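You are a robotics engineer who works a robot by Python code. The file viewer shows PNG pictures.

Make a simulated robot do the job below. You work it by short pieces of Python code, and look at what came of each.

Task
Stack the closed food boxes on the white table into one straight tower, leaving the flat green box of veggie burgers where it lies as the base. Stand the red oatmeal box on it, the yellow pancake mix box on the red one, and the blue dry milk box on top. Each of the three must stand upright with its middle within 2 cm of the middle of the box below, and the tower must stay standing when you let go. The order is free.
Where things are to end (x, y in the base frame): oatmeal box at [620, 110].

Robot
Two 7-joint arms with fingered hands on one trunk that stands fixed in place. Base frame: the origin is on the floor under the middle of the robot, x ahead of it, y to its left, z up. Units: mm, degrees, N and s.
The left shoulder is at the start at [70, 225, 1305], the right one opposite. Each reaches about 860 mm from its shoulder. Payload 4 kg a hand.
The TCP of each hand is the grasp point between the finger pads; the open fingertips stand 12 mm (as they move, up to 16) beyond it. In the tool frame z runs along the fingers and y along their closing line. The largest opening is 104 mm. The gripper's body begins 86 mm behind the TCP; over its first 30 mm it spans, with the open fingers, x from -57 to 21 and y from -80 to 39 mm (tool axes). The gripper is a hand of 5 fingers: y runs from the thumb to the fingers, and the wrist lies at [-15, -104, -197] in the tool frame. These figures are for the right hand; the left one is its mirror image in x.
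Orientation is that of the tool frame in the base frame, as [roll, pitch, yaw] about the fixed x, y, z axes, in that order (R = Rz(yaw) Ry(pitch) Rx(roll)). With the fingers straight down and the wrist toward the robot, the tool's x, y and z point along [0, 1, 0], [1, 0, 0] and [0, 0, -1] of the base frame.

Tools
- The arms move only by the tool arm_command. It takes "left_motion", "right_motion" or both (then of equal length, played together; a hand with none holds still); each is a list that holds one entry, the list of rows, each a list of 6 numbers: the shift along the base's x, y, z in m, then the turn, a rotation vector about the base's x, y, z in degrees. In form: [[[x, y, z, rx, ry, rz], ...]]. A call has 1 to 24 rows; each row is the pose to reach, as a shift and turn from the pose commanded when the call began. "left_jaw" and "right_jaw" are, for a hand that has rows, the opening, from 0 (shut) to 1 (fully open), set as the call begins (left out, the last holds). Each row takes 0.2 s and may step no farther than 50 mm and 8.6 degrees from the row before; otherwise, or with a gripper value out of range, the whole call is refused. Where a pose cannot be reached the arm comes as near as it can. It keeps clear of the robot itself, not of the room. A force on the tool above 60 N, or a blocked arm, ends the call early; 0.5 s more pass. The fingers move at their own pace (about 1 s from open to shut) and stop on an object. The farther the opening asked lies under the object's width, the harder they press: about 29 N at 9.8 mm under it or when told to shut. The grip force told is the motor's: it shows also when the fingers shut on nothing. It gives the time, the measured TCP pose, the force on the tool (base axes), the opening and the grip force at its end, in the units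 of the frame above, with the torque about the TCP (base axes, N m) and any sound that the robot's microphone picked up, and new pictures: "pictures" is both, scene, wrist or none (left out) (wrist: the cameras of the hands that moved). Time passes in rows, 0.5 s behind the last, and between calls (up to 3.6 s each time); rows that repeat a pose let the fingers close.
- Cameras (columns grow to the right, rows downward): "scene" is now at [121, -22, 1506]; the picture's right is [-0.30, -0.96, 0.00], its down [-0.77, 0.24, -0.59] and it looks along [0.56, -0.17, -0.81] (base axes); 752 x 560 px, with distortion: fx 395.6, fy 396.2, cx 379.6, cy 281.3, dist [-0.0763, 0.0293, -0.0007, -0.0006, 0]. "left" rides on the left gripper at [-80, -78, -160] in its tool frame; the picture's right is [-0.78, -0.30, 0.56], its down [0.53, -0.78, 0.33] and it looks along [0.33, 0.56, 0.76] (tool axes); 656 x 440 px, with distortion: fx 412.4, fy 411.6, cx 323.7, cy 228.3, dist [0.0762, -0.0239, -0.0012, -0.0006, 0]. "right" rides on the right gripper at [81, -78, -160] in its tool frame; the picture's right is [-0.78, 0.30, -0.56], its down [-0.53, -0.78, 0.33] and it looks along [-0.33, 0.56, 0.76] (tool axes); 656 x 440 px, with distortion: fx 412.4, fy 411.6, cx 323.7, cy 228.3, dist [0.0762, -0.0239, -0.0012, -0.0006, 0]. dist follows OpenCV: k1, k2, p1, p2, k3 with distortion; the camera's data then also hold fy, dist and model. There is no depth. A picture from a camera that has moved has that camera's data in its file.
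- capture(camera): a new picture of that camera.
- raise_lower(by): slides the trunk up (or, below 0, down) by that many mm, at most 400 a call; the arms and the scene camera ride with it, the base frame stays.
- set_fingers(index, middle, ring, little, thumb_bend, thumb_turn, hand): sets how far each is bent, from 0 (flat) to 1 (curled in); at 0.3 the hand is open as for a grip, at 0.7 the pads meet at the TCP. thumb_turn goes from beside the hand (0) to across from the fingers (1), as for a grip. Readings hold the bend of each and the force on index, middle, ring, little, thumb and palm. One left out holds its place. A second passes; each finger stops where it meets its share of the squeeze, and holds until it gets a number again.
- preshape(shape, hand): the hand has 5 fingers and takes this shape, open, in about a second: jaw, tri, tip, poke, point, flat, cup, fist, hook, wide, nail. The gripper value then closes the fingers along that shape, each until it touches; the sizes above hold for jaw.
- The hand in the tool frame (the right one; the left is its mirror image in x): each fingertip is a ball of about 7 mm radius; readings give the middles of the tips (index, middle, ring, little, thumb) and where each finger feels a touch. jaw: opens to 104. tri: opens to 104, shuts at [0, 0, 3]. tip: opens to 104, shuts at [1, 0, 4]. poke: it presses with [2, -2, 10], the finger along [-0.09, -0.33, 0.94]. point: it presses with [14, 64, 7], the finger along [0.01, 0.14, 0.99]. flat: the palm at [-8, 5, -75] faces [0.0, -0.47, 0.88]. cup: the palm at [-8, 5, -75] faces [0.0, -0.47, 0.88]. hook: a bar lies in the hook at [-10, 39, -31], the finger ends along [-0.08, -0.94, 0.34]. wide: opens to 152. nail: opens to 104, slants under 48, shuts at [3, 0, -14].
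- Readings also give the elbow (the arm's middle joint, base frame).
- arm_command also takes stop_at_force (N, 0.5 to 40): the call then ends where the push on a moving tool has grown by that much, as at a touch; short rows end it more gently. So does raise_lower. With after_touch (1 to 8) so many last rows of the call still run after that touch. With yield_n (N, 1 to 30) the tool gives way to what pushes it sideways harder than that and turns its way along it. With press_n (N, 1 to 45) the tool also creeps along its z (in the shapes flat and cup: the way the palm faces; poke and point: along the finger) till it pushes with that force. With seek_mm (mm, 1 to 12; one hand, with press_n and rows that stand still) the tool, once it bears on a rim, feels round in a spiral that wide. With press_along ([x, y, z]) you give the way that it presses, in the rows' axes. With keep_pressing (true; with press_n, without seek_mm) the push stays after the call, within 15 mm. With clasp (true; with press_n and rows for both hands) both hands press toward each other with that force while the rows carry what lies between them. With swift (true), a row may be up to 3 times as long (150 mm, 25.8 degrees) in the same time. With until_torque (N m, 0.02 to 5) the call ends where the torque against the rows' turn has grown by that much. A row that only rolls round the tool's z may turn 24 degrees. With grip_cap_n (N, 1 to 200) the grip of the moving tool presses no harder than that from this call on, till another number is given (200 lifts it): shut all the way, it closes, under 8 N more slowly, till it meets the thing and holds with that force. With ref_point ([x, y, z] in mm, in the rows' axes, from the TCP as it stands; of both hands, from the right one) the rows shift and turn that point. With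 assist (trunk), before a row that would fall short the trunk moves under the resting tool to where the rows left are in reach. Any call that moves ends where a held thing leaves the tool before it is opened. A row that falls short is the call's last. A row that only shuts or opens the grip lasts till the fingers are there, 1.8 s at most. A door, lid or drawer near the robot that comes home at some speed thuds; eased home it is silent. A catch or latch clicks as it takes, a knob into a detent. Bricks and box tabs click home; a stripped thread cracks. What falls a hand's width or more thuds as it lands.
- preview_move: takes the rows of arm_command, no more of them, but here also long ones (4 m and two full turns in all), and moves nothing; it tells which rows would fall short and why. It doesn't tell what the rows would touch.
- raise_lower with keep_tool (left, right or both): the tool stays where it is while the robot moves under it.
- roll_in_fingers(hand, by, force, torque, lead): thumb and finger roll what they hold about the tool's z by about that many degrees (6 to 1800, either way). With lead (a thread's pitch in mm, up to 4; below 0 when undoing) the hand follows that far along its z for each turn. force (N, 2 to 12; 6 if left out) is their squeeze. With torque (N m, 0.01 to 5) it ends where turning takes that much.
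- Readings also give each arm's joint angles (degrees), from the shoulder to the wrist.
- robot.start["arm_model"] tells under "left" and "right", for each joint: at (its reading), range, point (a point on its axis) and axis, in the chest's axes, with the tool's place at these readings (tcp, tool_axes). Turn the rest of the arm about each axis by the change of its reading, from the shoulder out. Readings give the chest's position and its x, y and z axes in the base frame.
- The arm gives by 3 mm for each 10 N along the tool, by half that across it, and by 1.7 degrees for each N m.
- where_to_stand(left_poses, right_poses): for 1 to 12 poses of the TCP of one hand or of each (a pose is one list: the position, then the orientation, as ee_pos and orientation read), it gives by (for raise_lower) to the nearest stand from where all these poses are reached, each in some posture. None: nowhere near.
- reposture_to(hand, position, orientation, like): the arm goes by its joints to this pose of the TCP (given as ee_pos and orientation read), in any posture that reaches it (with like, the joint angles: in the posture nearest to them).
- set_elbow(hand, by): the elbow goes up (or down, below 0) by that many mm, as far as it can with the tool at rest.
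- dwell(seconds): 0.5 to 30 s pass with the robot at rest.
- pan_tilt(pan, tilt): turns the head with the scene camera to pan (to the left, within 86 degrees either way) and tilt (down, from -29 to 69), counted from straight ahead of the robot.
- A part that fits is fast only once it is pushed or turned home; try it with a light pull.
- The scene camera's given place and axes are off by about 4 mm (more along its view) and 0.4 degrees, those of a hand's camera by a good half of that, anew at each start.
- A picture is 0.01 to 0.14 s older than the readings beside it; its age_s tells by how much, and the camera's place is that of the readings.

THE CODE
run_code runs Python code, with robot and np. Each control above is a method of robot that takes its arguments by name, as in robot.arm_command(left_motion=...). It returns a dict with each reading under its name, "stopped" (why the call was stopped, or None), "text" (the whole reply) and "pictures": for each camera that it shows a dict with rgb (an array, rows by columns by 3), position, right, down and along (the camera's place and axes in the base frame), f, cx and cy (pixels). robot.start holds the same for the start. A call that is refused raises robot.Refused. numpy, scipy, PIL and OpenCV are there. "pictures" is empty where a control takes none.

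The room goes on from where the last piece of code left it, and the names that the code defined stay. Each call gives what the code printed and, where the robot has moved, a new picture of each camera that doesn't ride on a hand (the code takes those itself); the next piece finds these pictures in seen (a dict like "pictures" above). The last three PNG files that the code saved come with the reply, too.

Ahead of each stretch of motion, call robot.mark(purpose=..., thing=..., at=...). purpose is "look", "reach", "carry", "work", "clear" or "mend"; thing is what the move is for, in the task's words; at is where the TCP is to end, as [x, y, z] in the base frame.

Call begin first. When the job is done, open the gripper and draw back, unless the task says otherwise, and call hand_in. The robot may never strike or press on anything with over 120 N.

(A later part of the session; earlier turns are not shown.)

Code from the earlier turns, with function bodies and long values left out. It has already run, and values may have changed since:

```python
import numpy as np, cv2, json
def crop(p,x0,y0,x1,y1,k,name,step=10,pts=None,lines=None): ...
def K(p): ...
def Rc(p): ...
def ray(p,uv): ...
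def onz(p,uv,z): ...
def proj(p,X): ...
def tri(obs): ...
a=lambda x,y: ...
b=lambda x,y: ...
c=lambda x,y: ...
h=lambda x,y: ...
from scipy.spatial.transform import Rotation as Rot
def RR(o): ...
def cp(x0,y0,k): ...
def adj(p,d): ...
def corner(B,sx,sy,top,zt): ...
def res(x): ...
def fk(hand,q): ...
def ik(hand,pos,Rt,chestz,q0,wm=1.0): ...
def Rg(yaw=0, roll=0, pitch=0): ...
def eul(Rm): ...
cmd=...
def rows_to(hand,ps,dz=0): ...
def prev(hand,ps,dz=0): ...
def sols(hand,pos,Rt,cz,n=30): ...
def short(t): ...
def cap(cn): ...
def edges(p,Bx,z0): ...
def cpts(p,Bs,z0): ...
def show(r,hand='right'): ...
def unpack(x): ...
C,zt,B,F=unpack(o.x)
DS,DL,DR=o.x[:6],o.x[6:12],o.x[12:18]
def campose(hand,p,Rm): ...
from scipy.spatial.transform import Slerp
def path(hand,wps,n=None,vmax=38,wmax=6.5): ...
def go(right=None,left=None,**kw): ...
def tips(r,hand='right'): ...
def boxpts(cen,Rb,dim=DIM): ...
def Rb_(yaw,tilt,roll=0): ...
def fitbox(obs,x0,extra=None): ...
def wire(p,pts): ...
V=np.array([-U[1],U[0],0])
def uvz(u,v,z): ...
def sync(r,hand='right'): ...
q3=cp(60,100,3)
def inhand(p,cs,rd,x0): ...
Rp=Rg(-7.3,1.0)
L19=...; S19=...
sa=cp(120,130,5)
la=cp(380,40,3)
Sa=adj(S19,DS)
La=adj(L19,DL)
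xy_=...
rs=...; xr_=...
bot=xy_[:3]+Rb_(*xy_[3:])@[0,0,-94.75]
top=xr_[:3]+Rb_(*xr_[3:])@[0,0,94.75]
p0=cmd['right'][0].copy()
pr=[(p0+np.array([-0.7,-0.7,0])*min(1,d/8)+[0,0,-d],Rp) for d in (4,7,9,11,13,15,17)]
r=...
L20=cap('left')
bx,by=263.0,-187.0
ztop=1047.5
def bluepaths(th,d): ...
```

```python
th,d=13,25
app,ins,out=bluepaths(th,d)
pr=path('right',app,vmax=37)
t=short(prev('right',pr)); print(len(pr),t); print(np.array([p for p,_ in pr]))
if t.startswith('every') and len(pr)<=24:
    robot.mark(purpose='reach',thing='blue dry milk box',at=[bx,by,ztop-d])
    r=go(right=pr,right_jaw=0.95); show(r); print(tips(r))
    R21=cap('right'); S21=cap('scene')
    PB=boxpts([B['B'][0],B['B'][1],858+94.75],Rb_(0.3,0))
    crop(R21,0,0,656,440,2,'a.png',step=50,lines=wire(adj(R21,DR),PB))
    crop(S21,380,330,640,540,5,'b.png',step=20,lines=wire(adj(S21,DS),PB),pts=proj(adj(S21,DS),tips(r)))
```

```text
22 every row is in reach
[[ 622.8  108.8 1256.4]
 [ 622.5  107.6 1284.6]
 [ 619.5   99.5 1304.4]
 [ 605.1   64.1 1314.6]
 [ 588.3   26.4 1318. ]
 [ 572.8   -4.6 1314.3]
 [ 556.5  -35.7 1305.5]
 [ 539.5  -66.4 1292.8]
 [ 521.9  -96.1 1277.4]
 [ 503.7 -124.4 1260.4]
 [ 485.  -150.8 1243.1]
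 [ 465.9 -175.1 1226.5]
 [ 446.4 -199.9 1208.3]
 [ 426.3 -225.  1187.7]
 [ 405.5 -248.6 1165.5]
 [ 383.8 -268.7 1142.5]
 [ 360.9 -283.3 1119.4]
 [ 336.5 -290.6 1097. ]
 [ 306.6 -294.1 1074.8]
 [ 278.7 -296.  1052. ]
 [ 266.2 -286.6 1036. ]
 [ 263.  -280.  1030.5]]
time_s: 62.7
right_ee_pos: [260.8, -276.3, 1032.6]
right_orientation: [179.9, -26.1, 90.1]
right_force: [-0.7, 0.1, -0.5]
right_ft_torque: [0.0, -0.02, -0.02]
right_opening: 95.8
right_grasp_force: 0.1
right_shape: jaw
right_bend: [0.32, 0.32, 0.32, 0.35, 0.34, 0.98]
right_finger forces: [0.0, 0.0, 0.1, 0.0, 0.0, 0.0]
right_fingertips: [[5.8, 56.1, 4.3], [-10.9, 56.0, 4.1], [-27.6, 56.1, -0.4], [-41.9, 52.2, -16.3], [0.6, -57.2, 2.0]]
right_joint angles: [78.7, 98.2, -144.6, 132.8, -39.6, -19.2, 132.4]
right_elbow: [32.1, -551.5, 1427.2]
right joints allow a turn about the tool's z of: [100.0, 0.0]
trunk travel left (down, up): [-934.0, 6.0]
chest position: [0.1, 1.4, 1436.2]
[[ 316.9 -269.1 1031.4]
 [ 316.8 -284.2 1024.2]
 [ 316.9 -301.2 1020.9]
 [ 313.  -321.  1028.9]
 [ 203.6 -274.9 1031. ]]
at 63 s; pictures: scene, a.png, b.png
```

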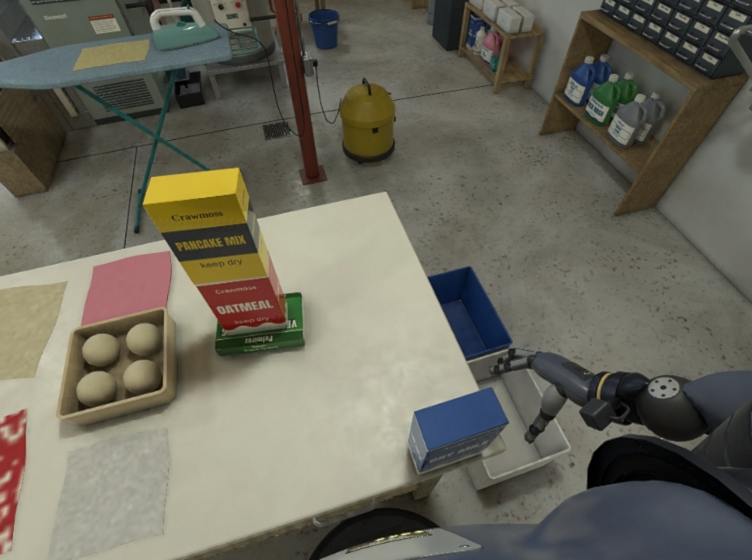

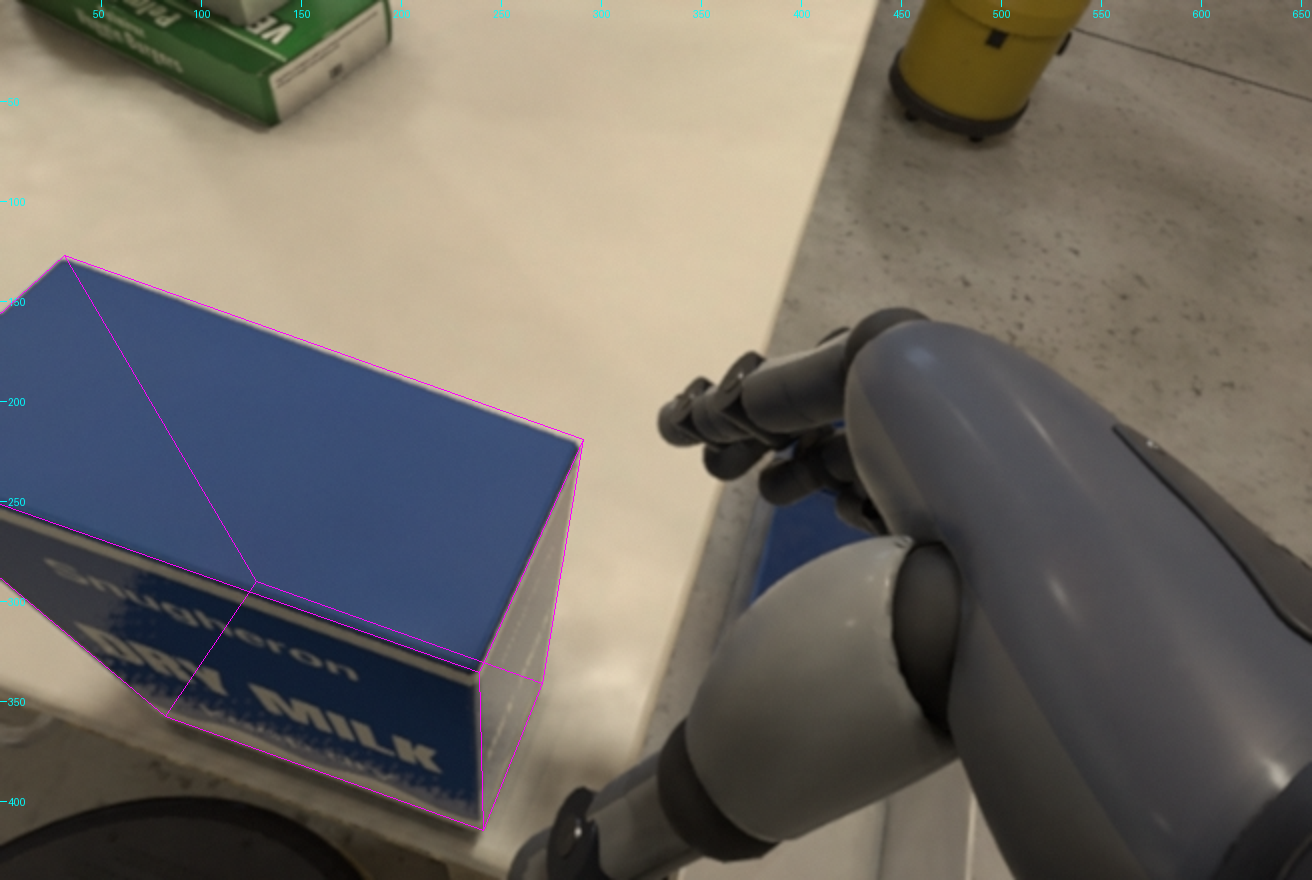

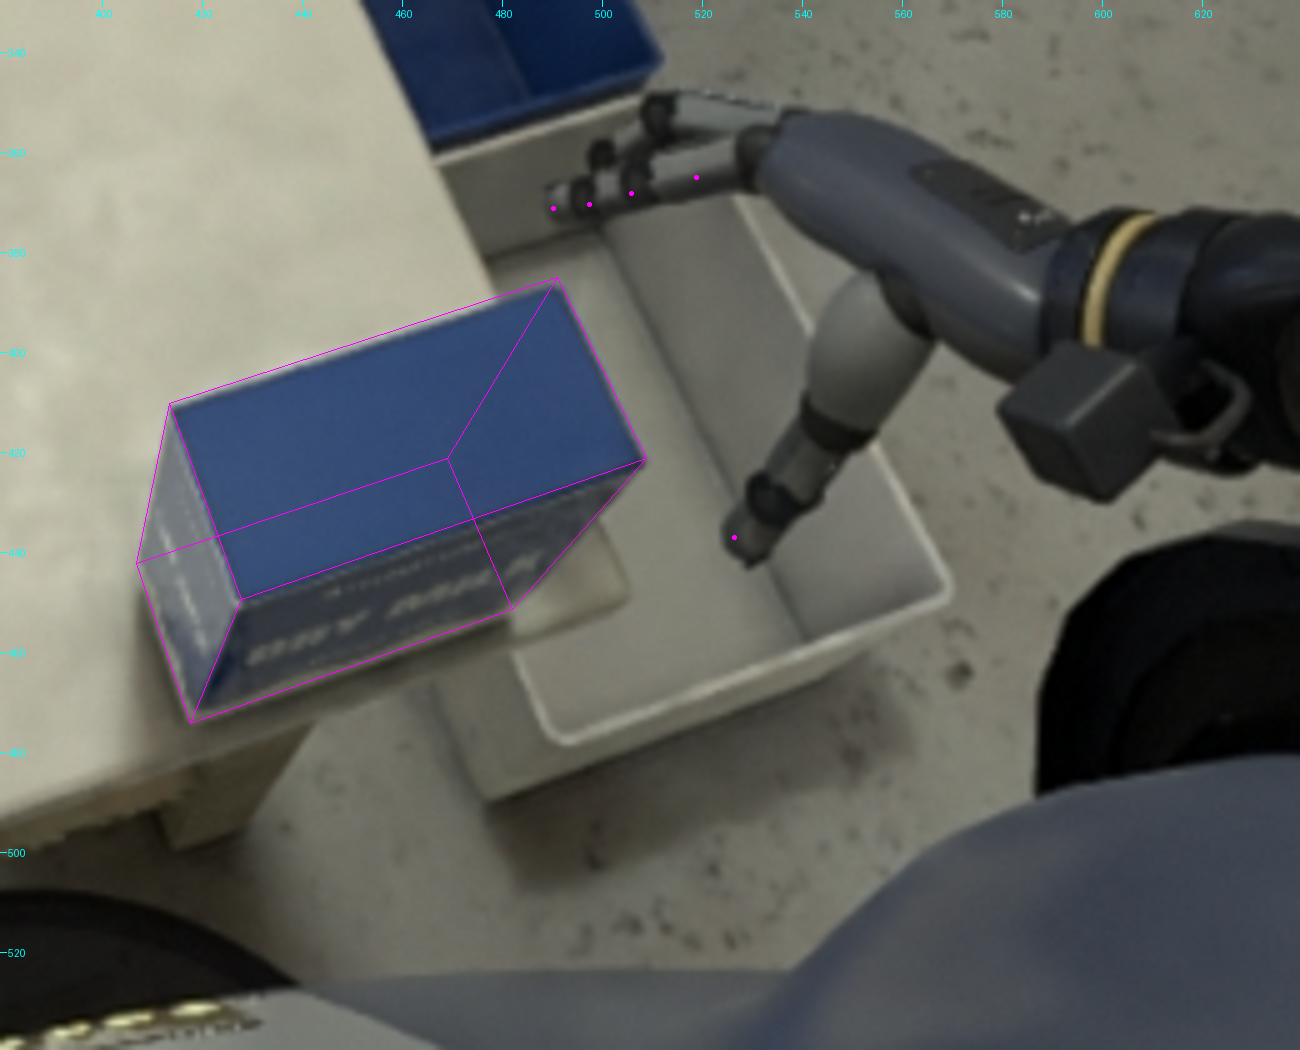

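```python
pr=path('right',ins,n=7)
t=prev('right',pr+out); print(t[:400])
if t.startswith('every'):
    r=go(right=pr,stop_at_force=4); show(r); print(tips(r))
    R22=cap('right'); S22=cap('scene')
    crop(R22,0,0,656,440,2,'a.png',step=50,lines=wire(adj(R22,DR),PB))
    crop(S22,380,330,640,540,5,'b.png',step=20,lines=wire(adj(S22,DS),PB),pts=proj(adj(S22,DS),tips(r)))
```

```text
every row is in reach
right fingertips at the last pose, as now bent (base frame): [[615.0, -59.0, 1477.0], [614.0, -75.0, 1473.0], [612.0, -92.0, 1473.0], [607.0, -110.0, 1487.0], [502.0, -55.0, 1477.0]]
time_s: 66.9
right_ee_pos: [262.7, -187.6, 1022.4]
right_orientation: [179.9, -13.1, 90.1]
right_force: [0.3, 0.4, 0.0]
right_ft_torque: [0.01, 0.02, 0.0]
right_opening: 95.8
right_grasp_force: 0.0
right_shape: jaw
right_bend: [0.32, 0.32, 0.32, 0.35, 0.34, 0.98]
right_finger forces: [0.0, 0.0, 0.0, 0.0, 0.0, 0.0]
right_fingertips: [[5.8, 56.1, 4.3], [-10.9, 56.0, 4.1], [-27.6, 56.1, -0.4], [-41.9, 52.2, -16.3], [0.6, -57.2, 2.0]]
right_joint angles: [51.5, 68.6, -123.6, 142.0, -21.8, -64.6, 116.4]
right_elbow: [169.6, -525.2, 1348.9]
right joints allow a turn about the tool's z of: [80.0, -310.0]
trunk travel left (down, up): [-934.0, 6.0]
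chest position: [-1.0, -0.6, 1441.2]
[[ 318.8 -180.9 1019.6]
 [ 318.7 -197.2 1016. ]
 [ 318.8 -214.5 1016.6]
 [ 314.9 -232.  1028.9]
 [ 205.5 -186.6 1020.5]]
at 67 s; pictures: scene, a.png, b.png
```

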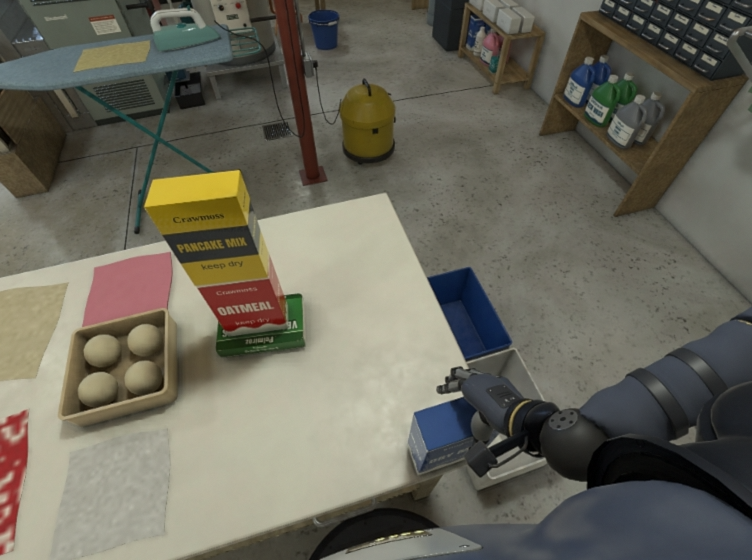

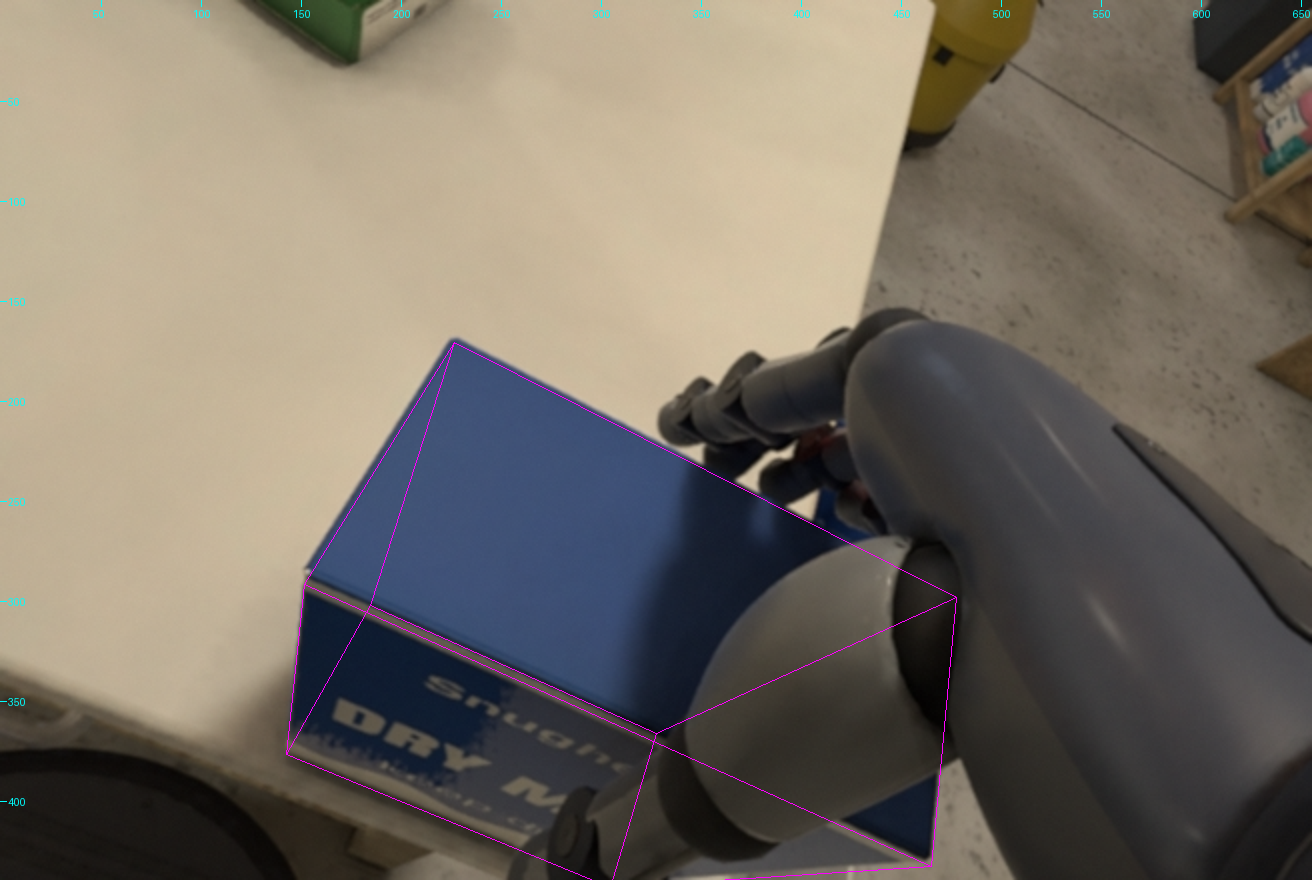

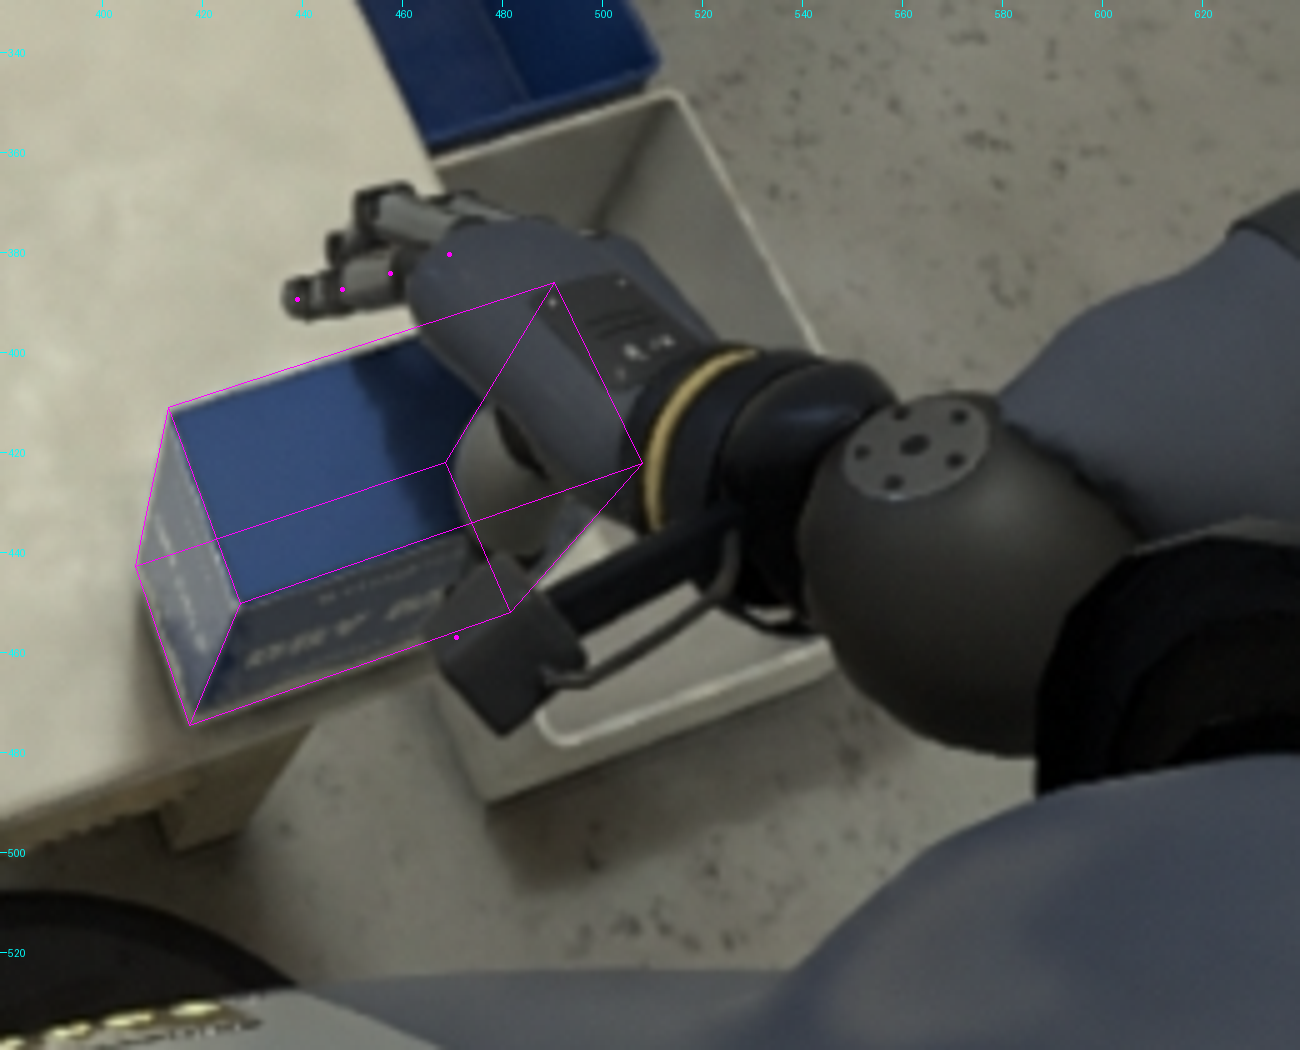

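```python
r=go(right=[cmd['right']]*7,right_jaw=0.0); show(r); g_blue=r
R23=cap('right'); crop(R23,60,100,480,440,3,'a.png',step=20)
good=r['right_finger forces'][4]>25
if good:
    Rb=cmd['right'][1]; p0=cmd['right'][0].copy()
    pr=[(p0+dd,Rb) for dd in ([1,0,4],[5,0,9],[16,0,14],[38,1,18],[62,3,20],[76,4,21])]
    t=short(prev('right',pr)); print(t)
    if t.startswith('every'):
        robot.mark(purpose='carry',thing='blue dry milk box',at=[623,109,1439])
        r=go(right=pr); print(); show(r)
        R24=cap('right'); crop(R24,60,100,480,440,3,'b.png',step=20)
```

```text
time_s: 70.3
right_ee_pos: [262.5, -187.6, 1022.3]
right_orientation: [179.9, -13.3, 90.5]
right_force: [-0.7, 1.7, 1.3]
right_mean force: [0.21, -0.16, 0.52]
right_ft_torque: [-0.02, 0.02, 0.15]
right_opening: 46.3
right_grasp_force: 29.4
right_shape: jaw
right_bend: [0.52, 0.53, 0.53, 0.46, 0.53, 1.0]
right_finger forces: [15.0, 8.5, 4.1, 0.0, 28.7, 0.0]
right_fingertips: [[4.7, 29.3, 3.3], [-10.9, 29.7, 4.2], [-27.0, 30.0, -0.2], [-41.9, 40.6, -10.8], [0.7, -38.4, 2.5]]
right_touch: [[5.9, 25.5, 4.4], [-11.1, 25.0, 4.1], [-28.5, 25.6, -0.1], -, [-0.5, -32.3, 3.2]]
right_joint angles: [51.6, 68.8, -123.7, 141.9, -21.8, -64.0, 116.3]
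right_elbow: [168.8, -524.7, 1347.4]
right joints allow a turn about the tool's z of: [80.0, -310.0]
trunk travel left (down, up): [-934.0, 6.0]
chest position: [-1.4, -0.4, 1441.3]
every row is in reach

time_s: 72.0
right_ee_pos: [340.5, -183.4, 1043.6]
right_orientation: [179.8, -13.3, 90.2]
right_force: [-0.2, 0.3, -5.6]
right_ft_torque: [-0.04, -0.06, 0.02]
right_opening: 45.1
right_grasp_force: 29.4
right_shape: jaw
right_bend: [0.52, 0.52, 0.53, 0.46, 0.53, 1.0]
right_finger forces: [14.6, 9.1, 4.6, 0.0, 28.4, 0.0]
right_fingertips: [[4.7, 29.3, 3.3], [-10.9, 29.7, 4.2], [-27.6, 28.8, 1.0], [-42.3, 39.6, -12.4], [-0.4, -37.9, 3.5]]
right_touch: [[4.8, 25.4, 4.3], [-11.1, 24.8, 3.8], [-27.8, 25.0, 0.9], -, [0.5, -32.8, 2.4]]
right_joint angles: [61.5, 67.0, -115.6, 138.2, -2.3, -58.7, 108.6]
right_elbow: [193.4, -520.9, 1365.5]
right joints allow a turn about the tool's z of: [90.0, -330.0]
trunk travel left (down, up): [-934.0, 6.0]
chest position: [-0.5, -0.9, 1441.2]
at 72 s; pictures: scene, a.png, b.png
```

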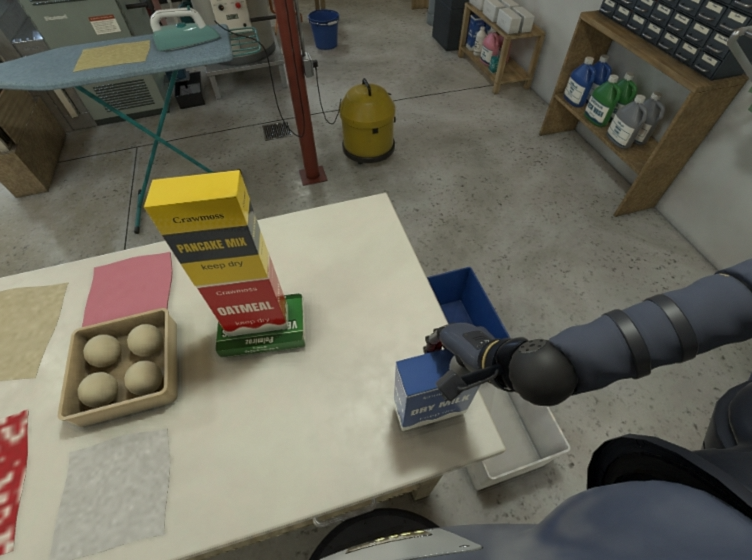

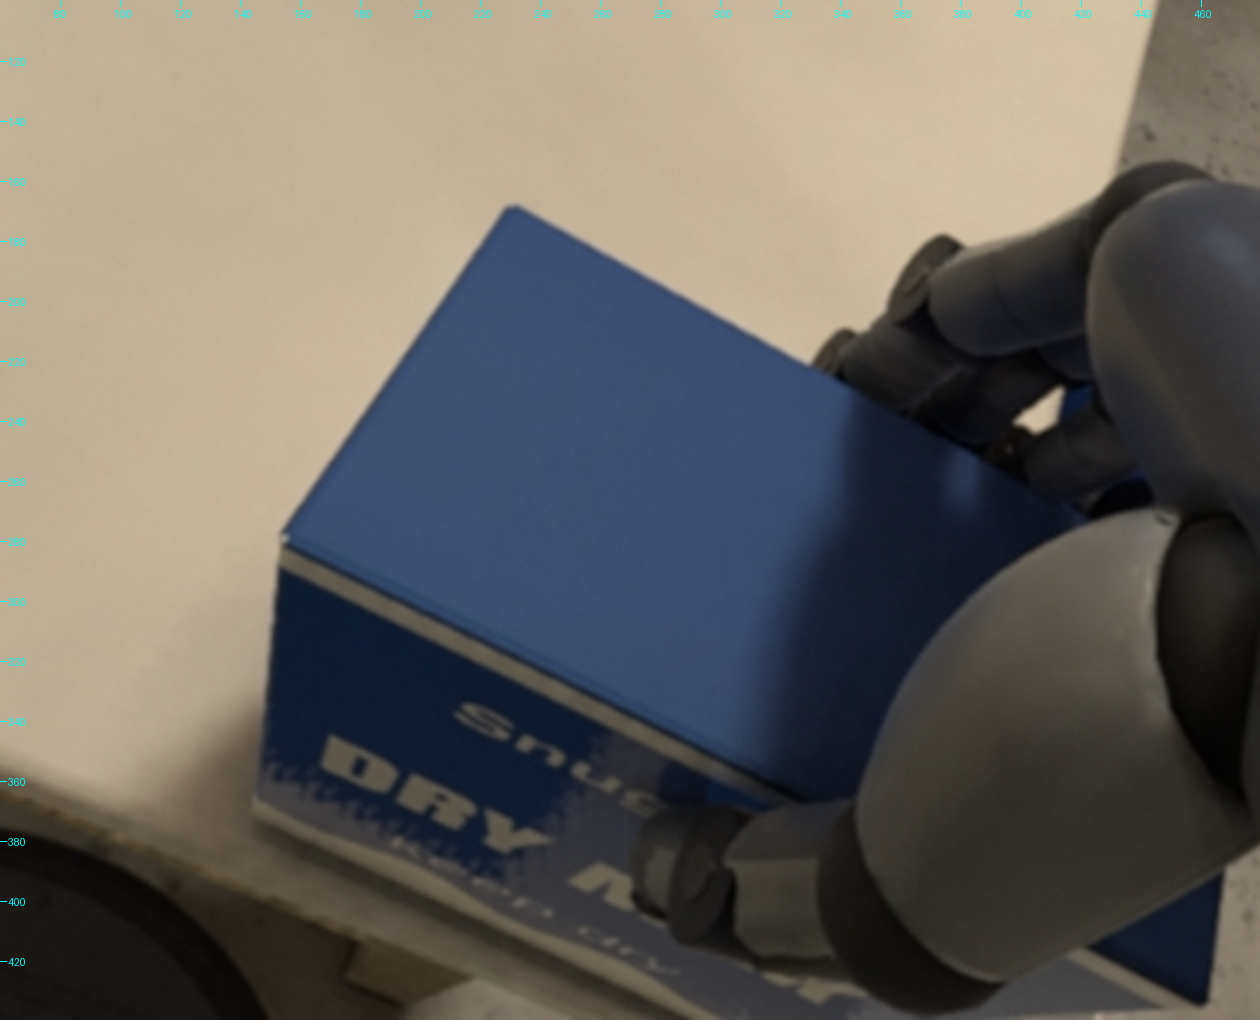

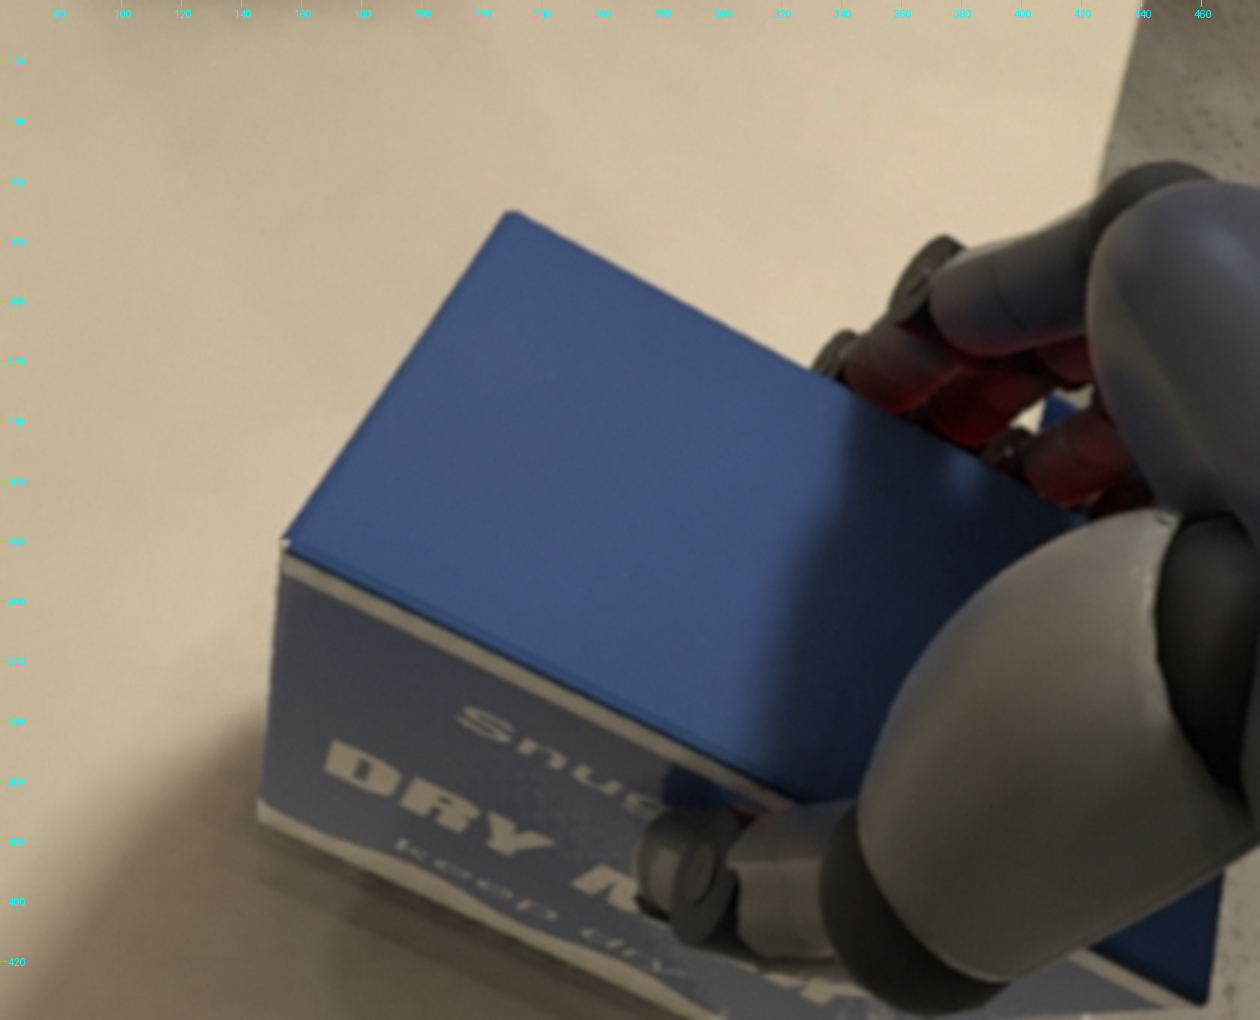

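```python
x,rs,dd=inhand(R24,{(1,1,1):q3(510,207),(-1,1,1):q3(281,543),(-1,1,0):q3(257,822),(-1,-1,1):q3(1207,1006)},r,[338,-185,974,0,0,0]); print(x,dd,rs)
sync(r)
# turn that makes the held box upright and square with the tower
Rfix=Rb_(-8.4,0)@Rb_(*x[3:]).T; Rp=Rfix@cmd['right'][1]; off=Rfix@dd; print(eul(Rp),off)
tw=np.array([621.5,108.5]); tgt=np.array([tw[0]-off[0],tw[1]-off[1],1275+94.75-off[2]+13]); print(tgt)
sl=Slerp([0,1],Rot.from_matrix([cmd['right'][1],Rp]))
pr=path('right',[([385,-172,1100],sl(0.05).as_matrix()),([450,-135,1260],sl(0.3).as_matrix()),([510,-80,1425],sl(0.55).as_matrix()),([562,-5,1474],sl(0.8).as_matrix()),([610,85,1468],sl(0.97).as_matrix()),(tgt,Rp)],vmax=33)
t=short(prev('right',pr)); print(len(pr),t); print(np.array([p for p,_ in pr]))
if t.startswith('every') and len(pr)<=24:
    r=go(right=pr); show(r)
    R25=cap('right'); S25=cap('scene'); L25=cap('left')
    PH=boxpts(np.array(r['right_ee_pos'])+off,Rb_(-8.4,0))
    crop(R25,0,100,480,440,3,'a.png',step=20,lines=wire(adj(R25,DR),PH))
    crop(S25,40,0,320,300,4,'b.png',step=20,lines=wire(adj(S25,DS),PH))
    crop(L25,280,0,656,300,3,'c.png',step=20,lines=wire(adj(L25,DL),PH))
```

```text
[ 338.  -185.4  972.1   -2.    -0.4   -0.7] [ -2.5  -2.  -71.5] [ 3.  -1.9 -0.5  1.   0.2  0.5 -0.5 -0.2]
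[179.37308540236563, -13.970324019105343, 83.8622500976817] [ -2.1  -0.9 -71.5]
[ 623.6  109.4 1454.3]
23 every row is in reach
[[ 345.5 -182.4 1049. ]
 [ 360.1 -179.1 1065.5]
 [ 379.3 -173.9 1090.8]
 [ 394.5 -168.2 1117.7]
 [ 407.6 -162.2 1146.1]
 [ 419.3 -155.7 1175.6]
 [ 430.2 -148.8 1205.5]
 [ 440.9 -141.5 1235.4]
 [ 451.8 -133.7 1264.8]
 [ 462.2 -125.9 1295.5]
 [ 472.  -117.9 1327.4]
 [ 481.7 -109.2 1358.9]
 [ 491.9  -99.2 1388.1]
 [ 503.1  -87.4 1413.4]
 [ 516.2  -72.7 1434.1]
 [ 532.2  -51.  1454.4]
 [ 549.4  -25.2 1469.7]
 [ 565.6    1.1 1474. ]
 [ 581.1   29.2 1473.1]
 [ 596.2   58.7 1471.1]
 [ 610.9   86.6 1467.7]
 [ 620.5  103.8 1458.3]
 [ 623.6  109.4 1454.3]]
time_s: 77.8
right_ee_pos: [618.8, 110.3, 1453.6]
right_orientation: [179.6, -13.9, 84.0]
right_force: [0.2, -0.2, -5.8]
right_ft_torque: [0.04, 0.01, 0.0]
right_opening: 44.7
right_grasp_force: 28.6
right_shape: jaw
right_bend: [0.53, 0.52, 0.53, 0.46, 0.53, 1.0]
right_finger forces: [14.9, 8.8, 3.9, 0.2, 27.7, 0.0]
right_fingertips: [[4.7, 29.3, 3.3], [-10.9, 29.7, 4.2], [-28.1, 29.8, 1.4], [-42.3, 39.6, -12.4], [-0.7, -37.7, 2.9]]
right_touch: [[4.3, 26.3, 4.2], [-10.9, 25.7, 4.1], [-27.6, 25.6, 0.4], -, [-0.8, -33.3, 3.2]]
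right_joint angles: [113.5, 1.4, -87.7, 66.2, 78.1, -78.9, 77.9]
right_elbow: [372.1, -211.5, 1573.5]
right joints allow a turn about the tool's z of: [40.0, -110.0]
trunk travel left (down, up): [-934.0, 6.0]
chest position: [1.1, 0.7, 1439.3]
at 78 s; pictures: scene, a.png, b.png, c.png
```

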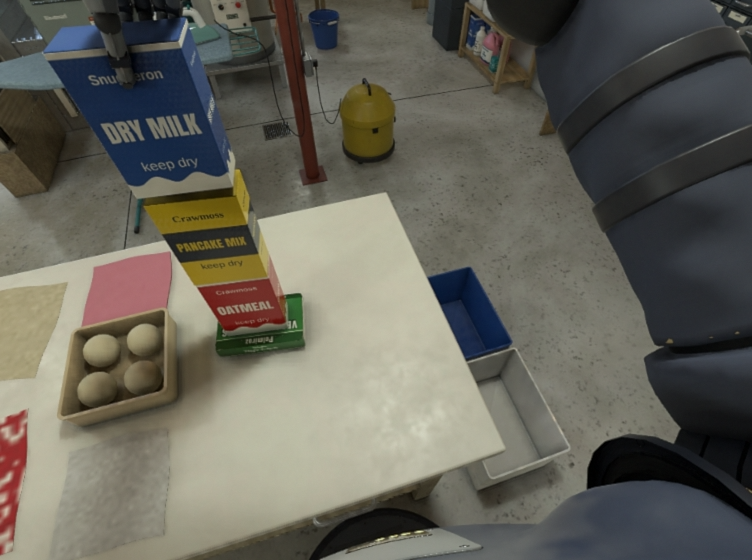

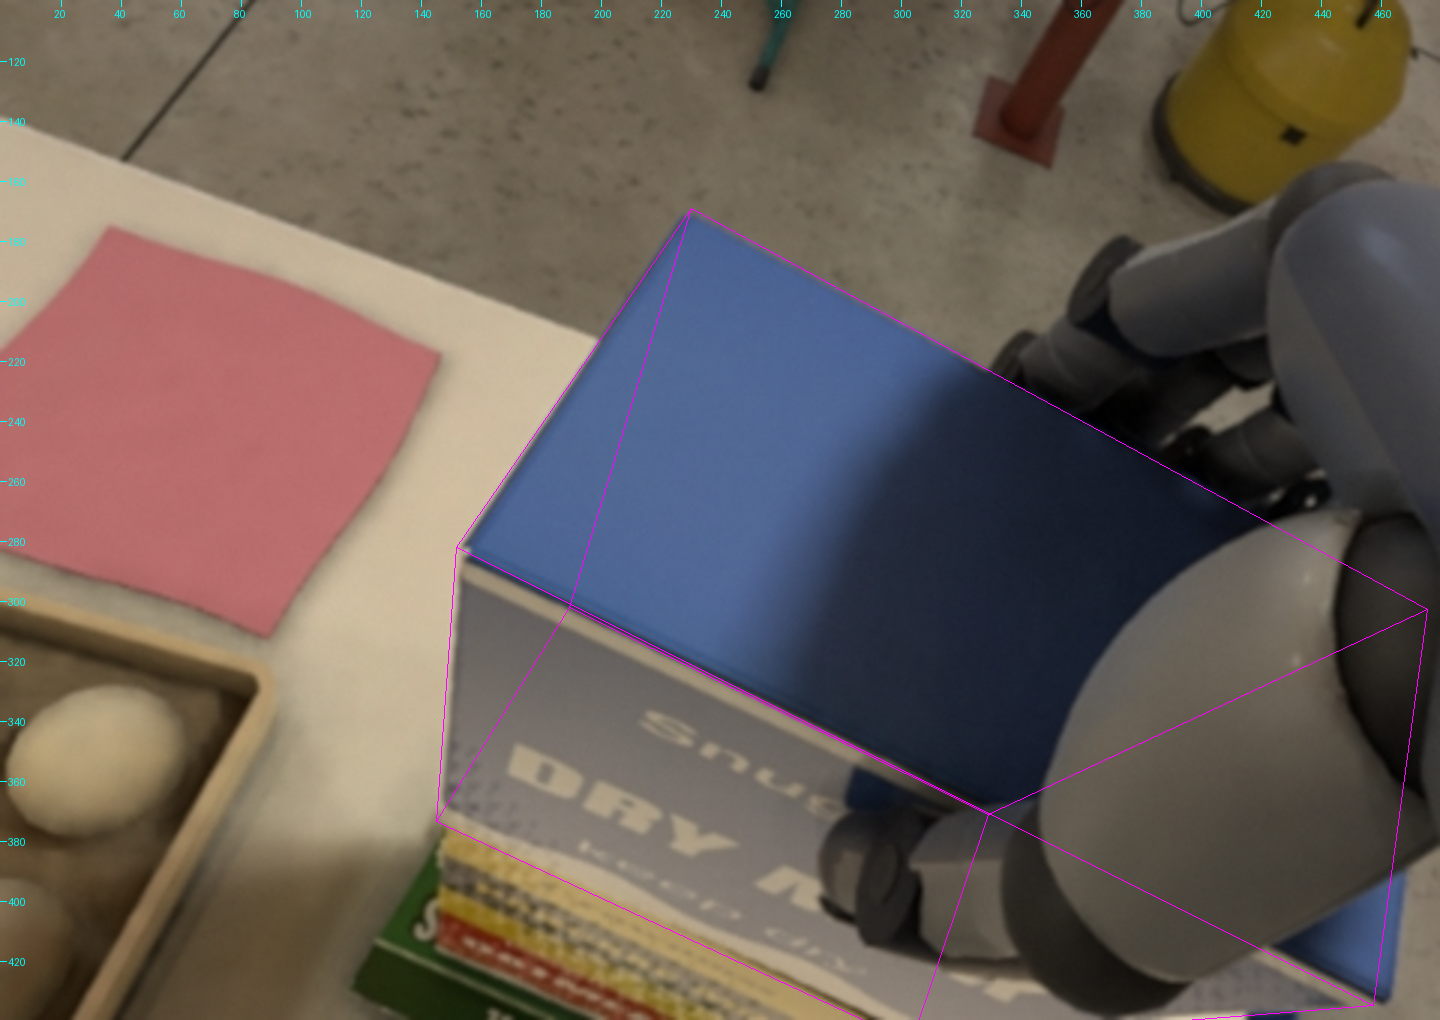

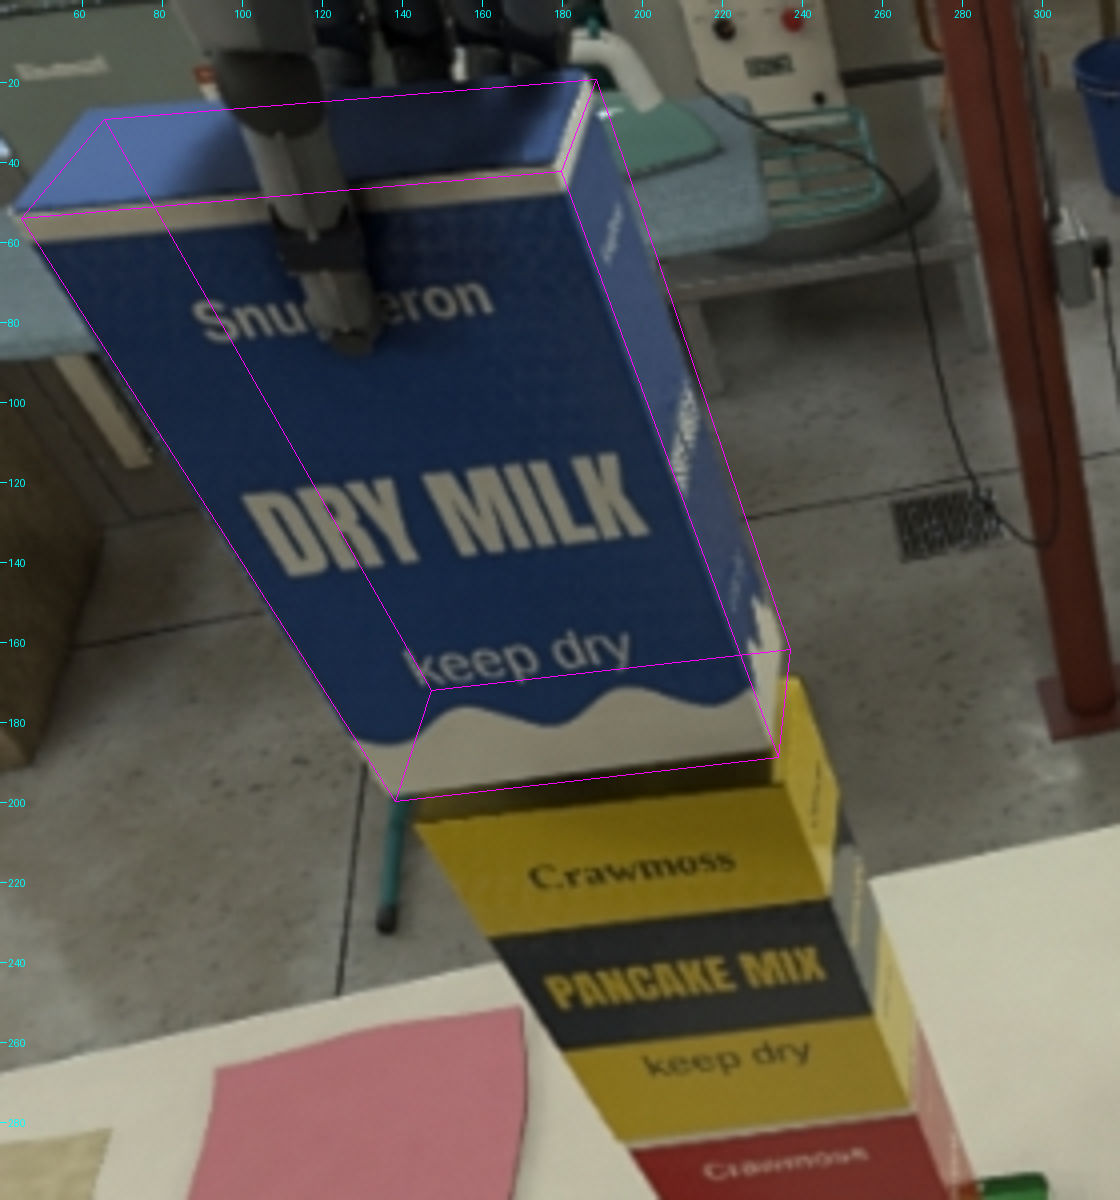

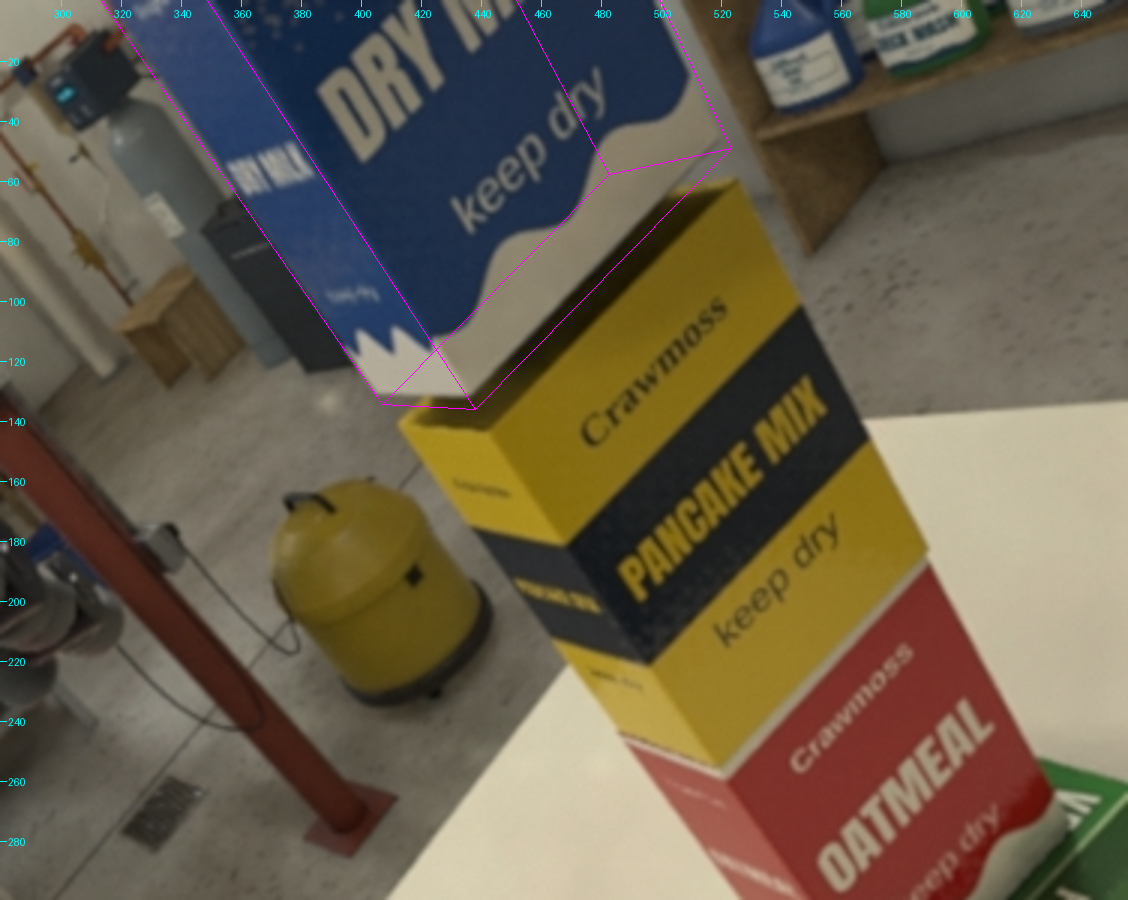

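```python
sa=cp(40,0,4); la=cp(280,0,3); Sa=adj(S25,DS); La=adj(L25,DL)
xb_,rs=fitbox([(Sa,(1,1,1),sa(91,107)),(Sa,(-1,1,1),sa(9,211)),(Sa,(1,-1,1),sa(590,69)),(Sa,(-1,-1,1),sa(556,166)),(Sa,(-1,1,0),sa(391,795)),(Sa,(-1,-1,0),sa(772,748)),
 (La,(-1,-1,0),la(722,135)),(La,(-1,1,0),la(468,396)),(La,(1,1,0),la(374,393))],[620,110,1383,-8.4,0,0]); print(xb_,rs)
xy_,rs=fitbox([(Sa,(-1,1,1),sa(413,824)),(Sa,(-1,-1,1),sa(781,783)),(Sa,(1,-1,1),sa(799,676)),(Sa,(-1,1,0),sa(621,1143)),(Sa,(-1,-1,0),sa(912,1108)),
 (La,(1,1,1),la(398,423)),(La,(-1,1,1),la(490,432)),(La,(-1,-1,1),la(738,178)),(La,(-1,1,0),la(719,768)),(La,(-1,-1,0),la(929,550)),(La,(1,1,0),la(621,732))],[621,108,1180,-8.4,0,0]); print(xy_,rs)
bot=xb_[:3]+Rb_(*xb_[3:])@[0,0,-94.75]; top=xy_[:3]+Rb_(*xy_[3:])@[0,0,94.75]; print(bot,top,top-bot)
print(tri([(Sa,sa(391,795)),(La,la(468,396))]),tri([(Sa,sa(413,824)),(La,la(490,432))]))
print(tri([(Sa,sa(772,748)),(La,la(722,135))]),tri([(Sa,sa(781,783)),(La,la(738,178))]))
```

```text
[ 615.   109.1 1386.3   -8.5    1.6    0.1] [-0.8 -1.4 -0.2 -0.   0.3 -1.5  0.  -0.1  0.2 -1.5  1.8  0.1  2.   3.2  0.5  2.7  0.2  0.5]
[ 618.5  108.6 1181.4   -8.8    0.5   -0.2] [-0.3  0.1  2.7 -0.8  0.3 -1.5 -0.8 -0.8  0.6 -0.9 -1.   1.3 -0.2  1.2  2.6 -1.2  0.6  2.3  1.5  0.4 -2.7 -0.1]
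[ 617.6  108.9 1291.6] [ 617.7  109.  1276.1] [  0.1   0.1 -15.4]
(array([ 595.8,  177.6, 1292.2]), [array([-0.4, -0.7]), array([0.9, 0.5])]) (array([ 597.7,  177.4, 1276.1]), [array([-0. , -0.1]), array([0.1, 0.1])])
(array([ 577.1,   50.2, 1292.9]), [array([-0.2, -0.6]), array([0.7, 0.4])]) (array([ 577.9,   51.7, 1276.6]), [array([-0.1, -0.3]), array([0.4, 0.2])])
at 78 s; pictures: none, as the robot has not moved
```

```python
p0,R0=cmd['right'][0].copy(),cmd['right'][1].copy()
pr=[]
for dz in (4,8,11,13,15,16.5,18,19.5,21,22.5):
    f=min(1,dz/11); Rq=Rot.from_rotvec(V*np.radians(0.7*f)).as_matrix()
    pr.append((p0+np.array([1.2,0.5,0])*f+(Rq@[0,0,166]-np.array([0,0,166]))+[0,0,-dz],Rq@R0))
r=go(right=pr,stop_at_force=4.5); show(r)
if r['stopped'] and r['right_force'][2]<-2:
    r=go(right=[(cmd['right'][0]+[0,0,-1.5],cmd['right'][1])]); print(r['right_ee_pos'],r['right_force'])
S26=cap('scene'); L26=cap('left')
crop(S26,40,0,320,300,4,'b.png',step=20); crop(L26,280,0,656,300,3,'c.png',step=20)
```

```text
time_s: 80.0
right_ee_pos: [623.5, 110.9, 1438.2]
right_orientation: [-179.9, -13.9, 83.9]
right_force: [-0.6, 2.4, -3.2]
right_ft_torque: [-0.04, -0.07, -0.01]
right_opening: 44.7
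right_grasp_force: 29.0
right_shape: jaw
right_bend: [0.53, 0.53, 0.53, 0.46, 0.54, 1.0]
right_finger forces: [15.3, 8.8, 4.0, 0.1, 28.1, 0.1]
right_fingertips: [[4.7, 29.3, 3.3], [-10.9, 29.7, 4.2], [-28.5, 28.5, 0.8], [-42.3, 39.6, -12.4], [1.2, -37.9, 3.4]]
right_touch: [[4.3, 25.9, 3.7], [-10.7, 25.0, 3.6], [-28.8, 25.3, 0.2], -, [0.0, -32.4, 3.3]]
right_joint angles: [112.5, 1.5, -89.2, 66.2, 78.3, -77.3, 78.1]
right_elbow: [375.2, -209.7, 1566.3]
right joints allow a turn about the tool's z of: [40.0, -100.0]
trunk travel left (down, up): [-934.0, 6.0]
chest position: [0.8, 0.9, 1439.3]
stopped in row 8 (right hand): the force on the tool changed by as much as was asked; the commanded pose now lies on the row's line, as far along as the tool got
[622.6, 108.8, 1438.1] [0.3, 0.2, 0.9]
at 81 s; pictures: scene, b.png, c.png
```

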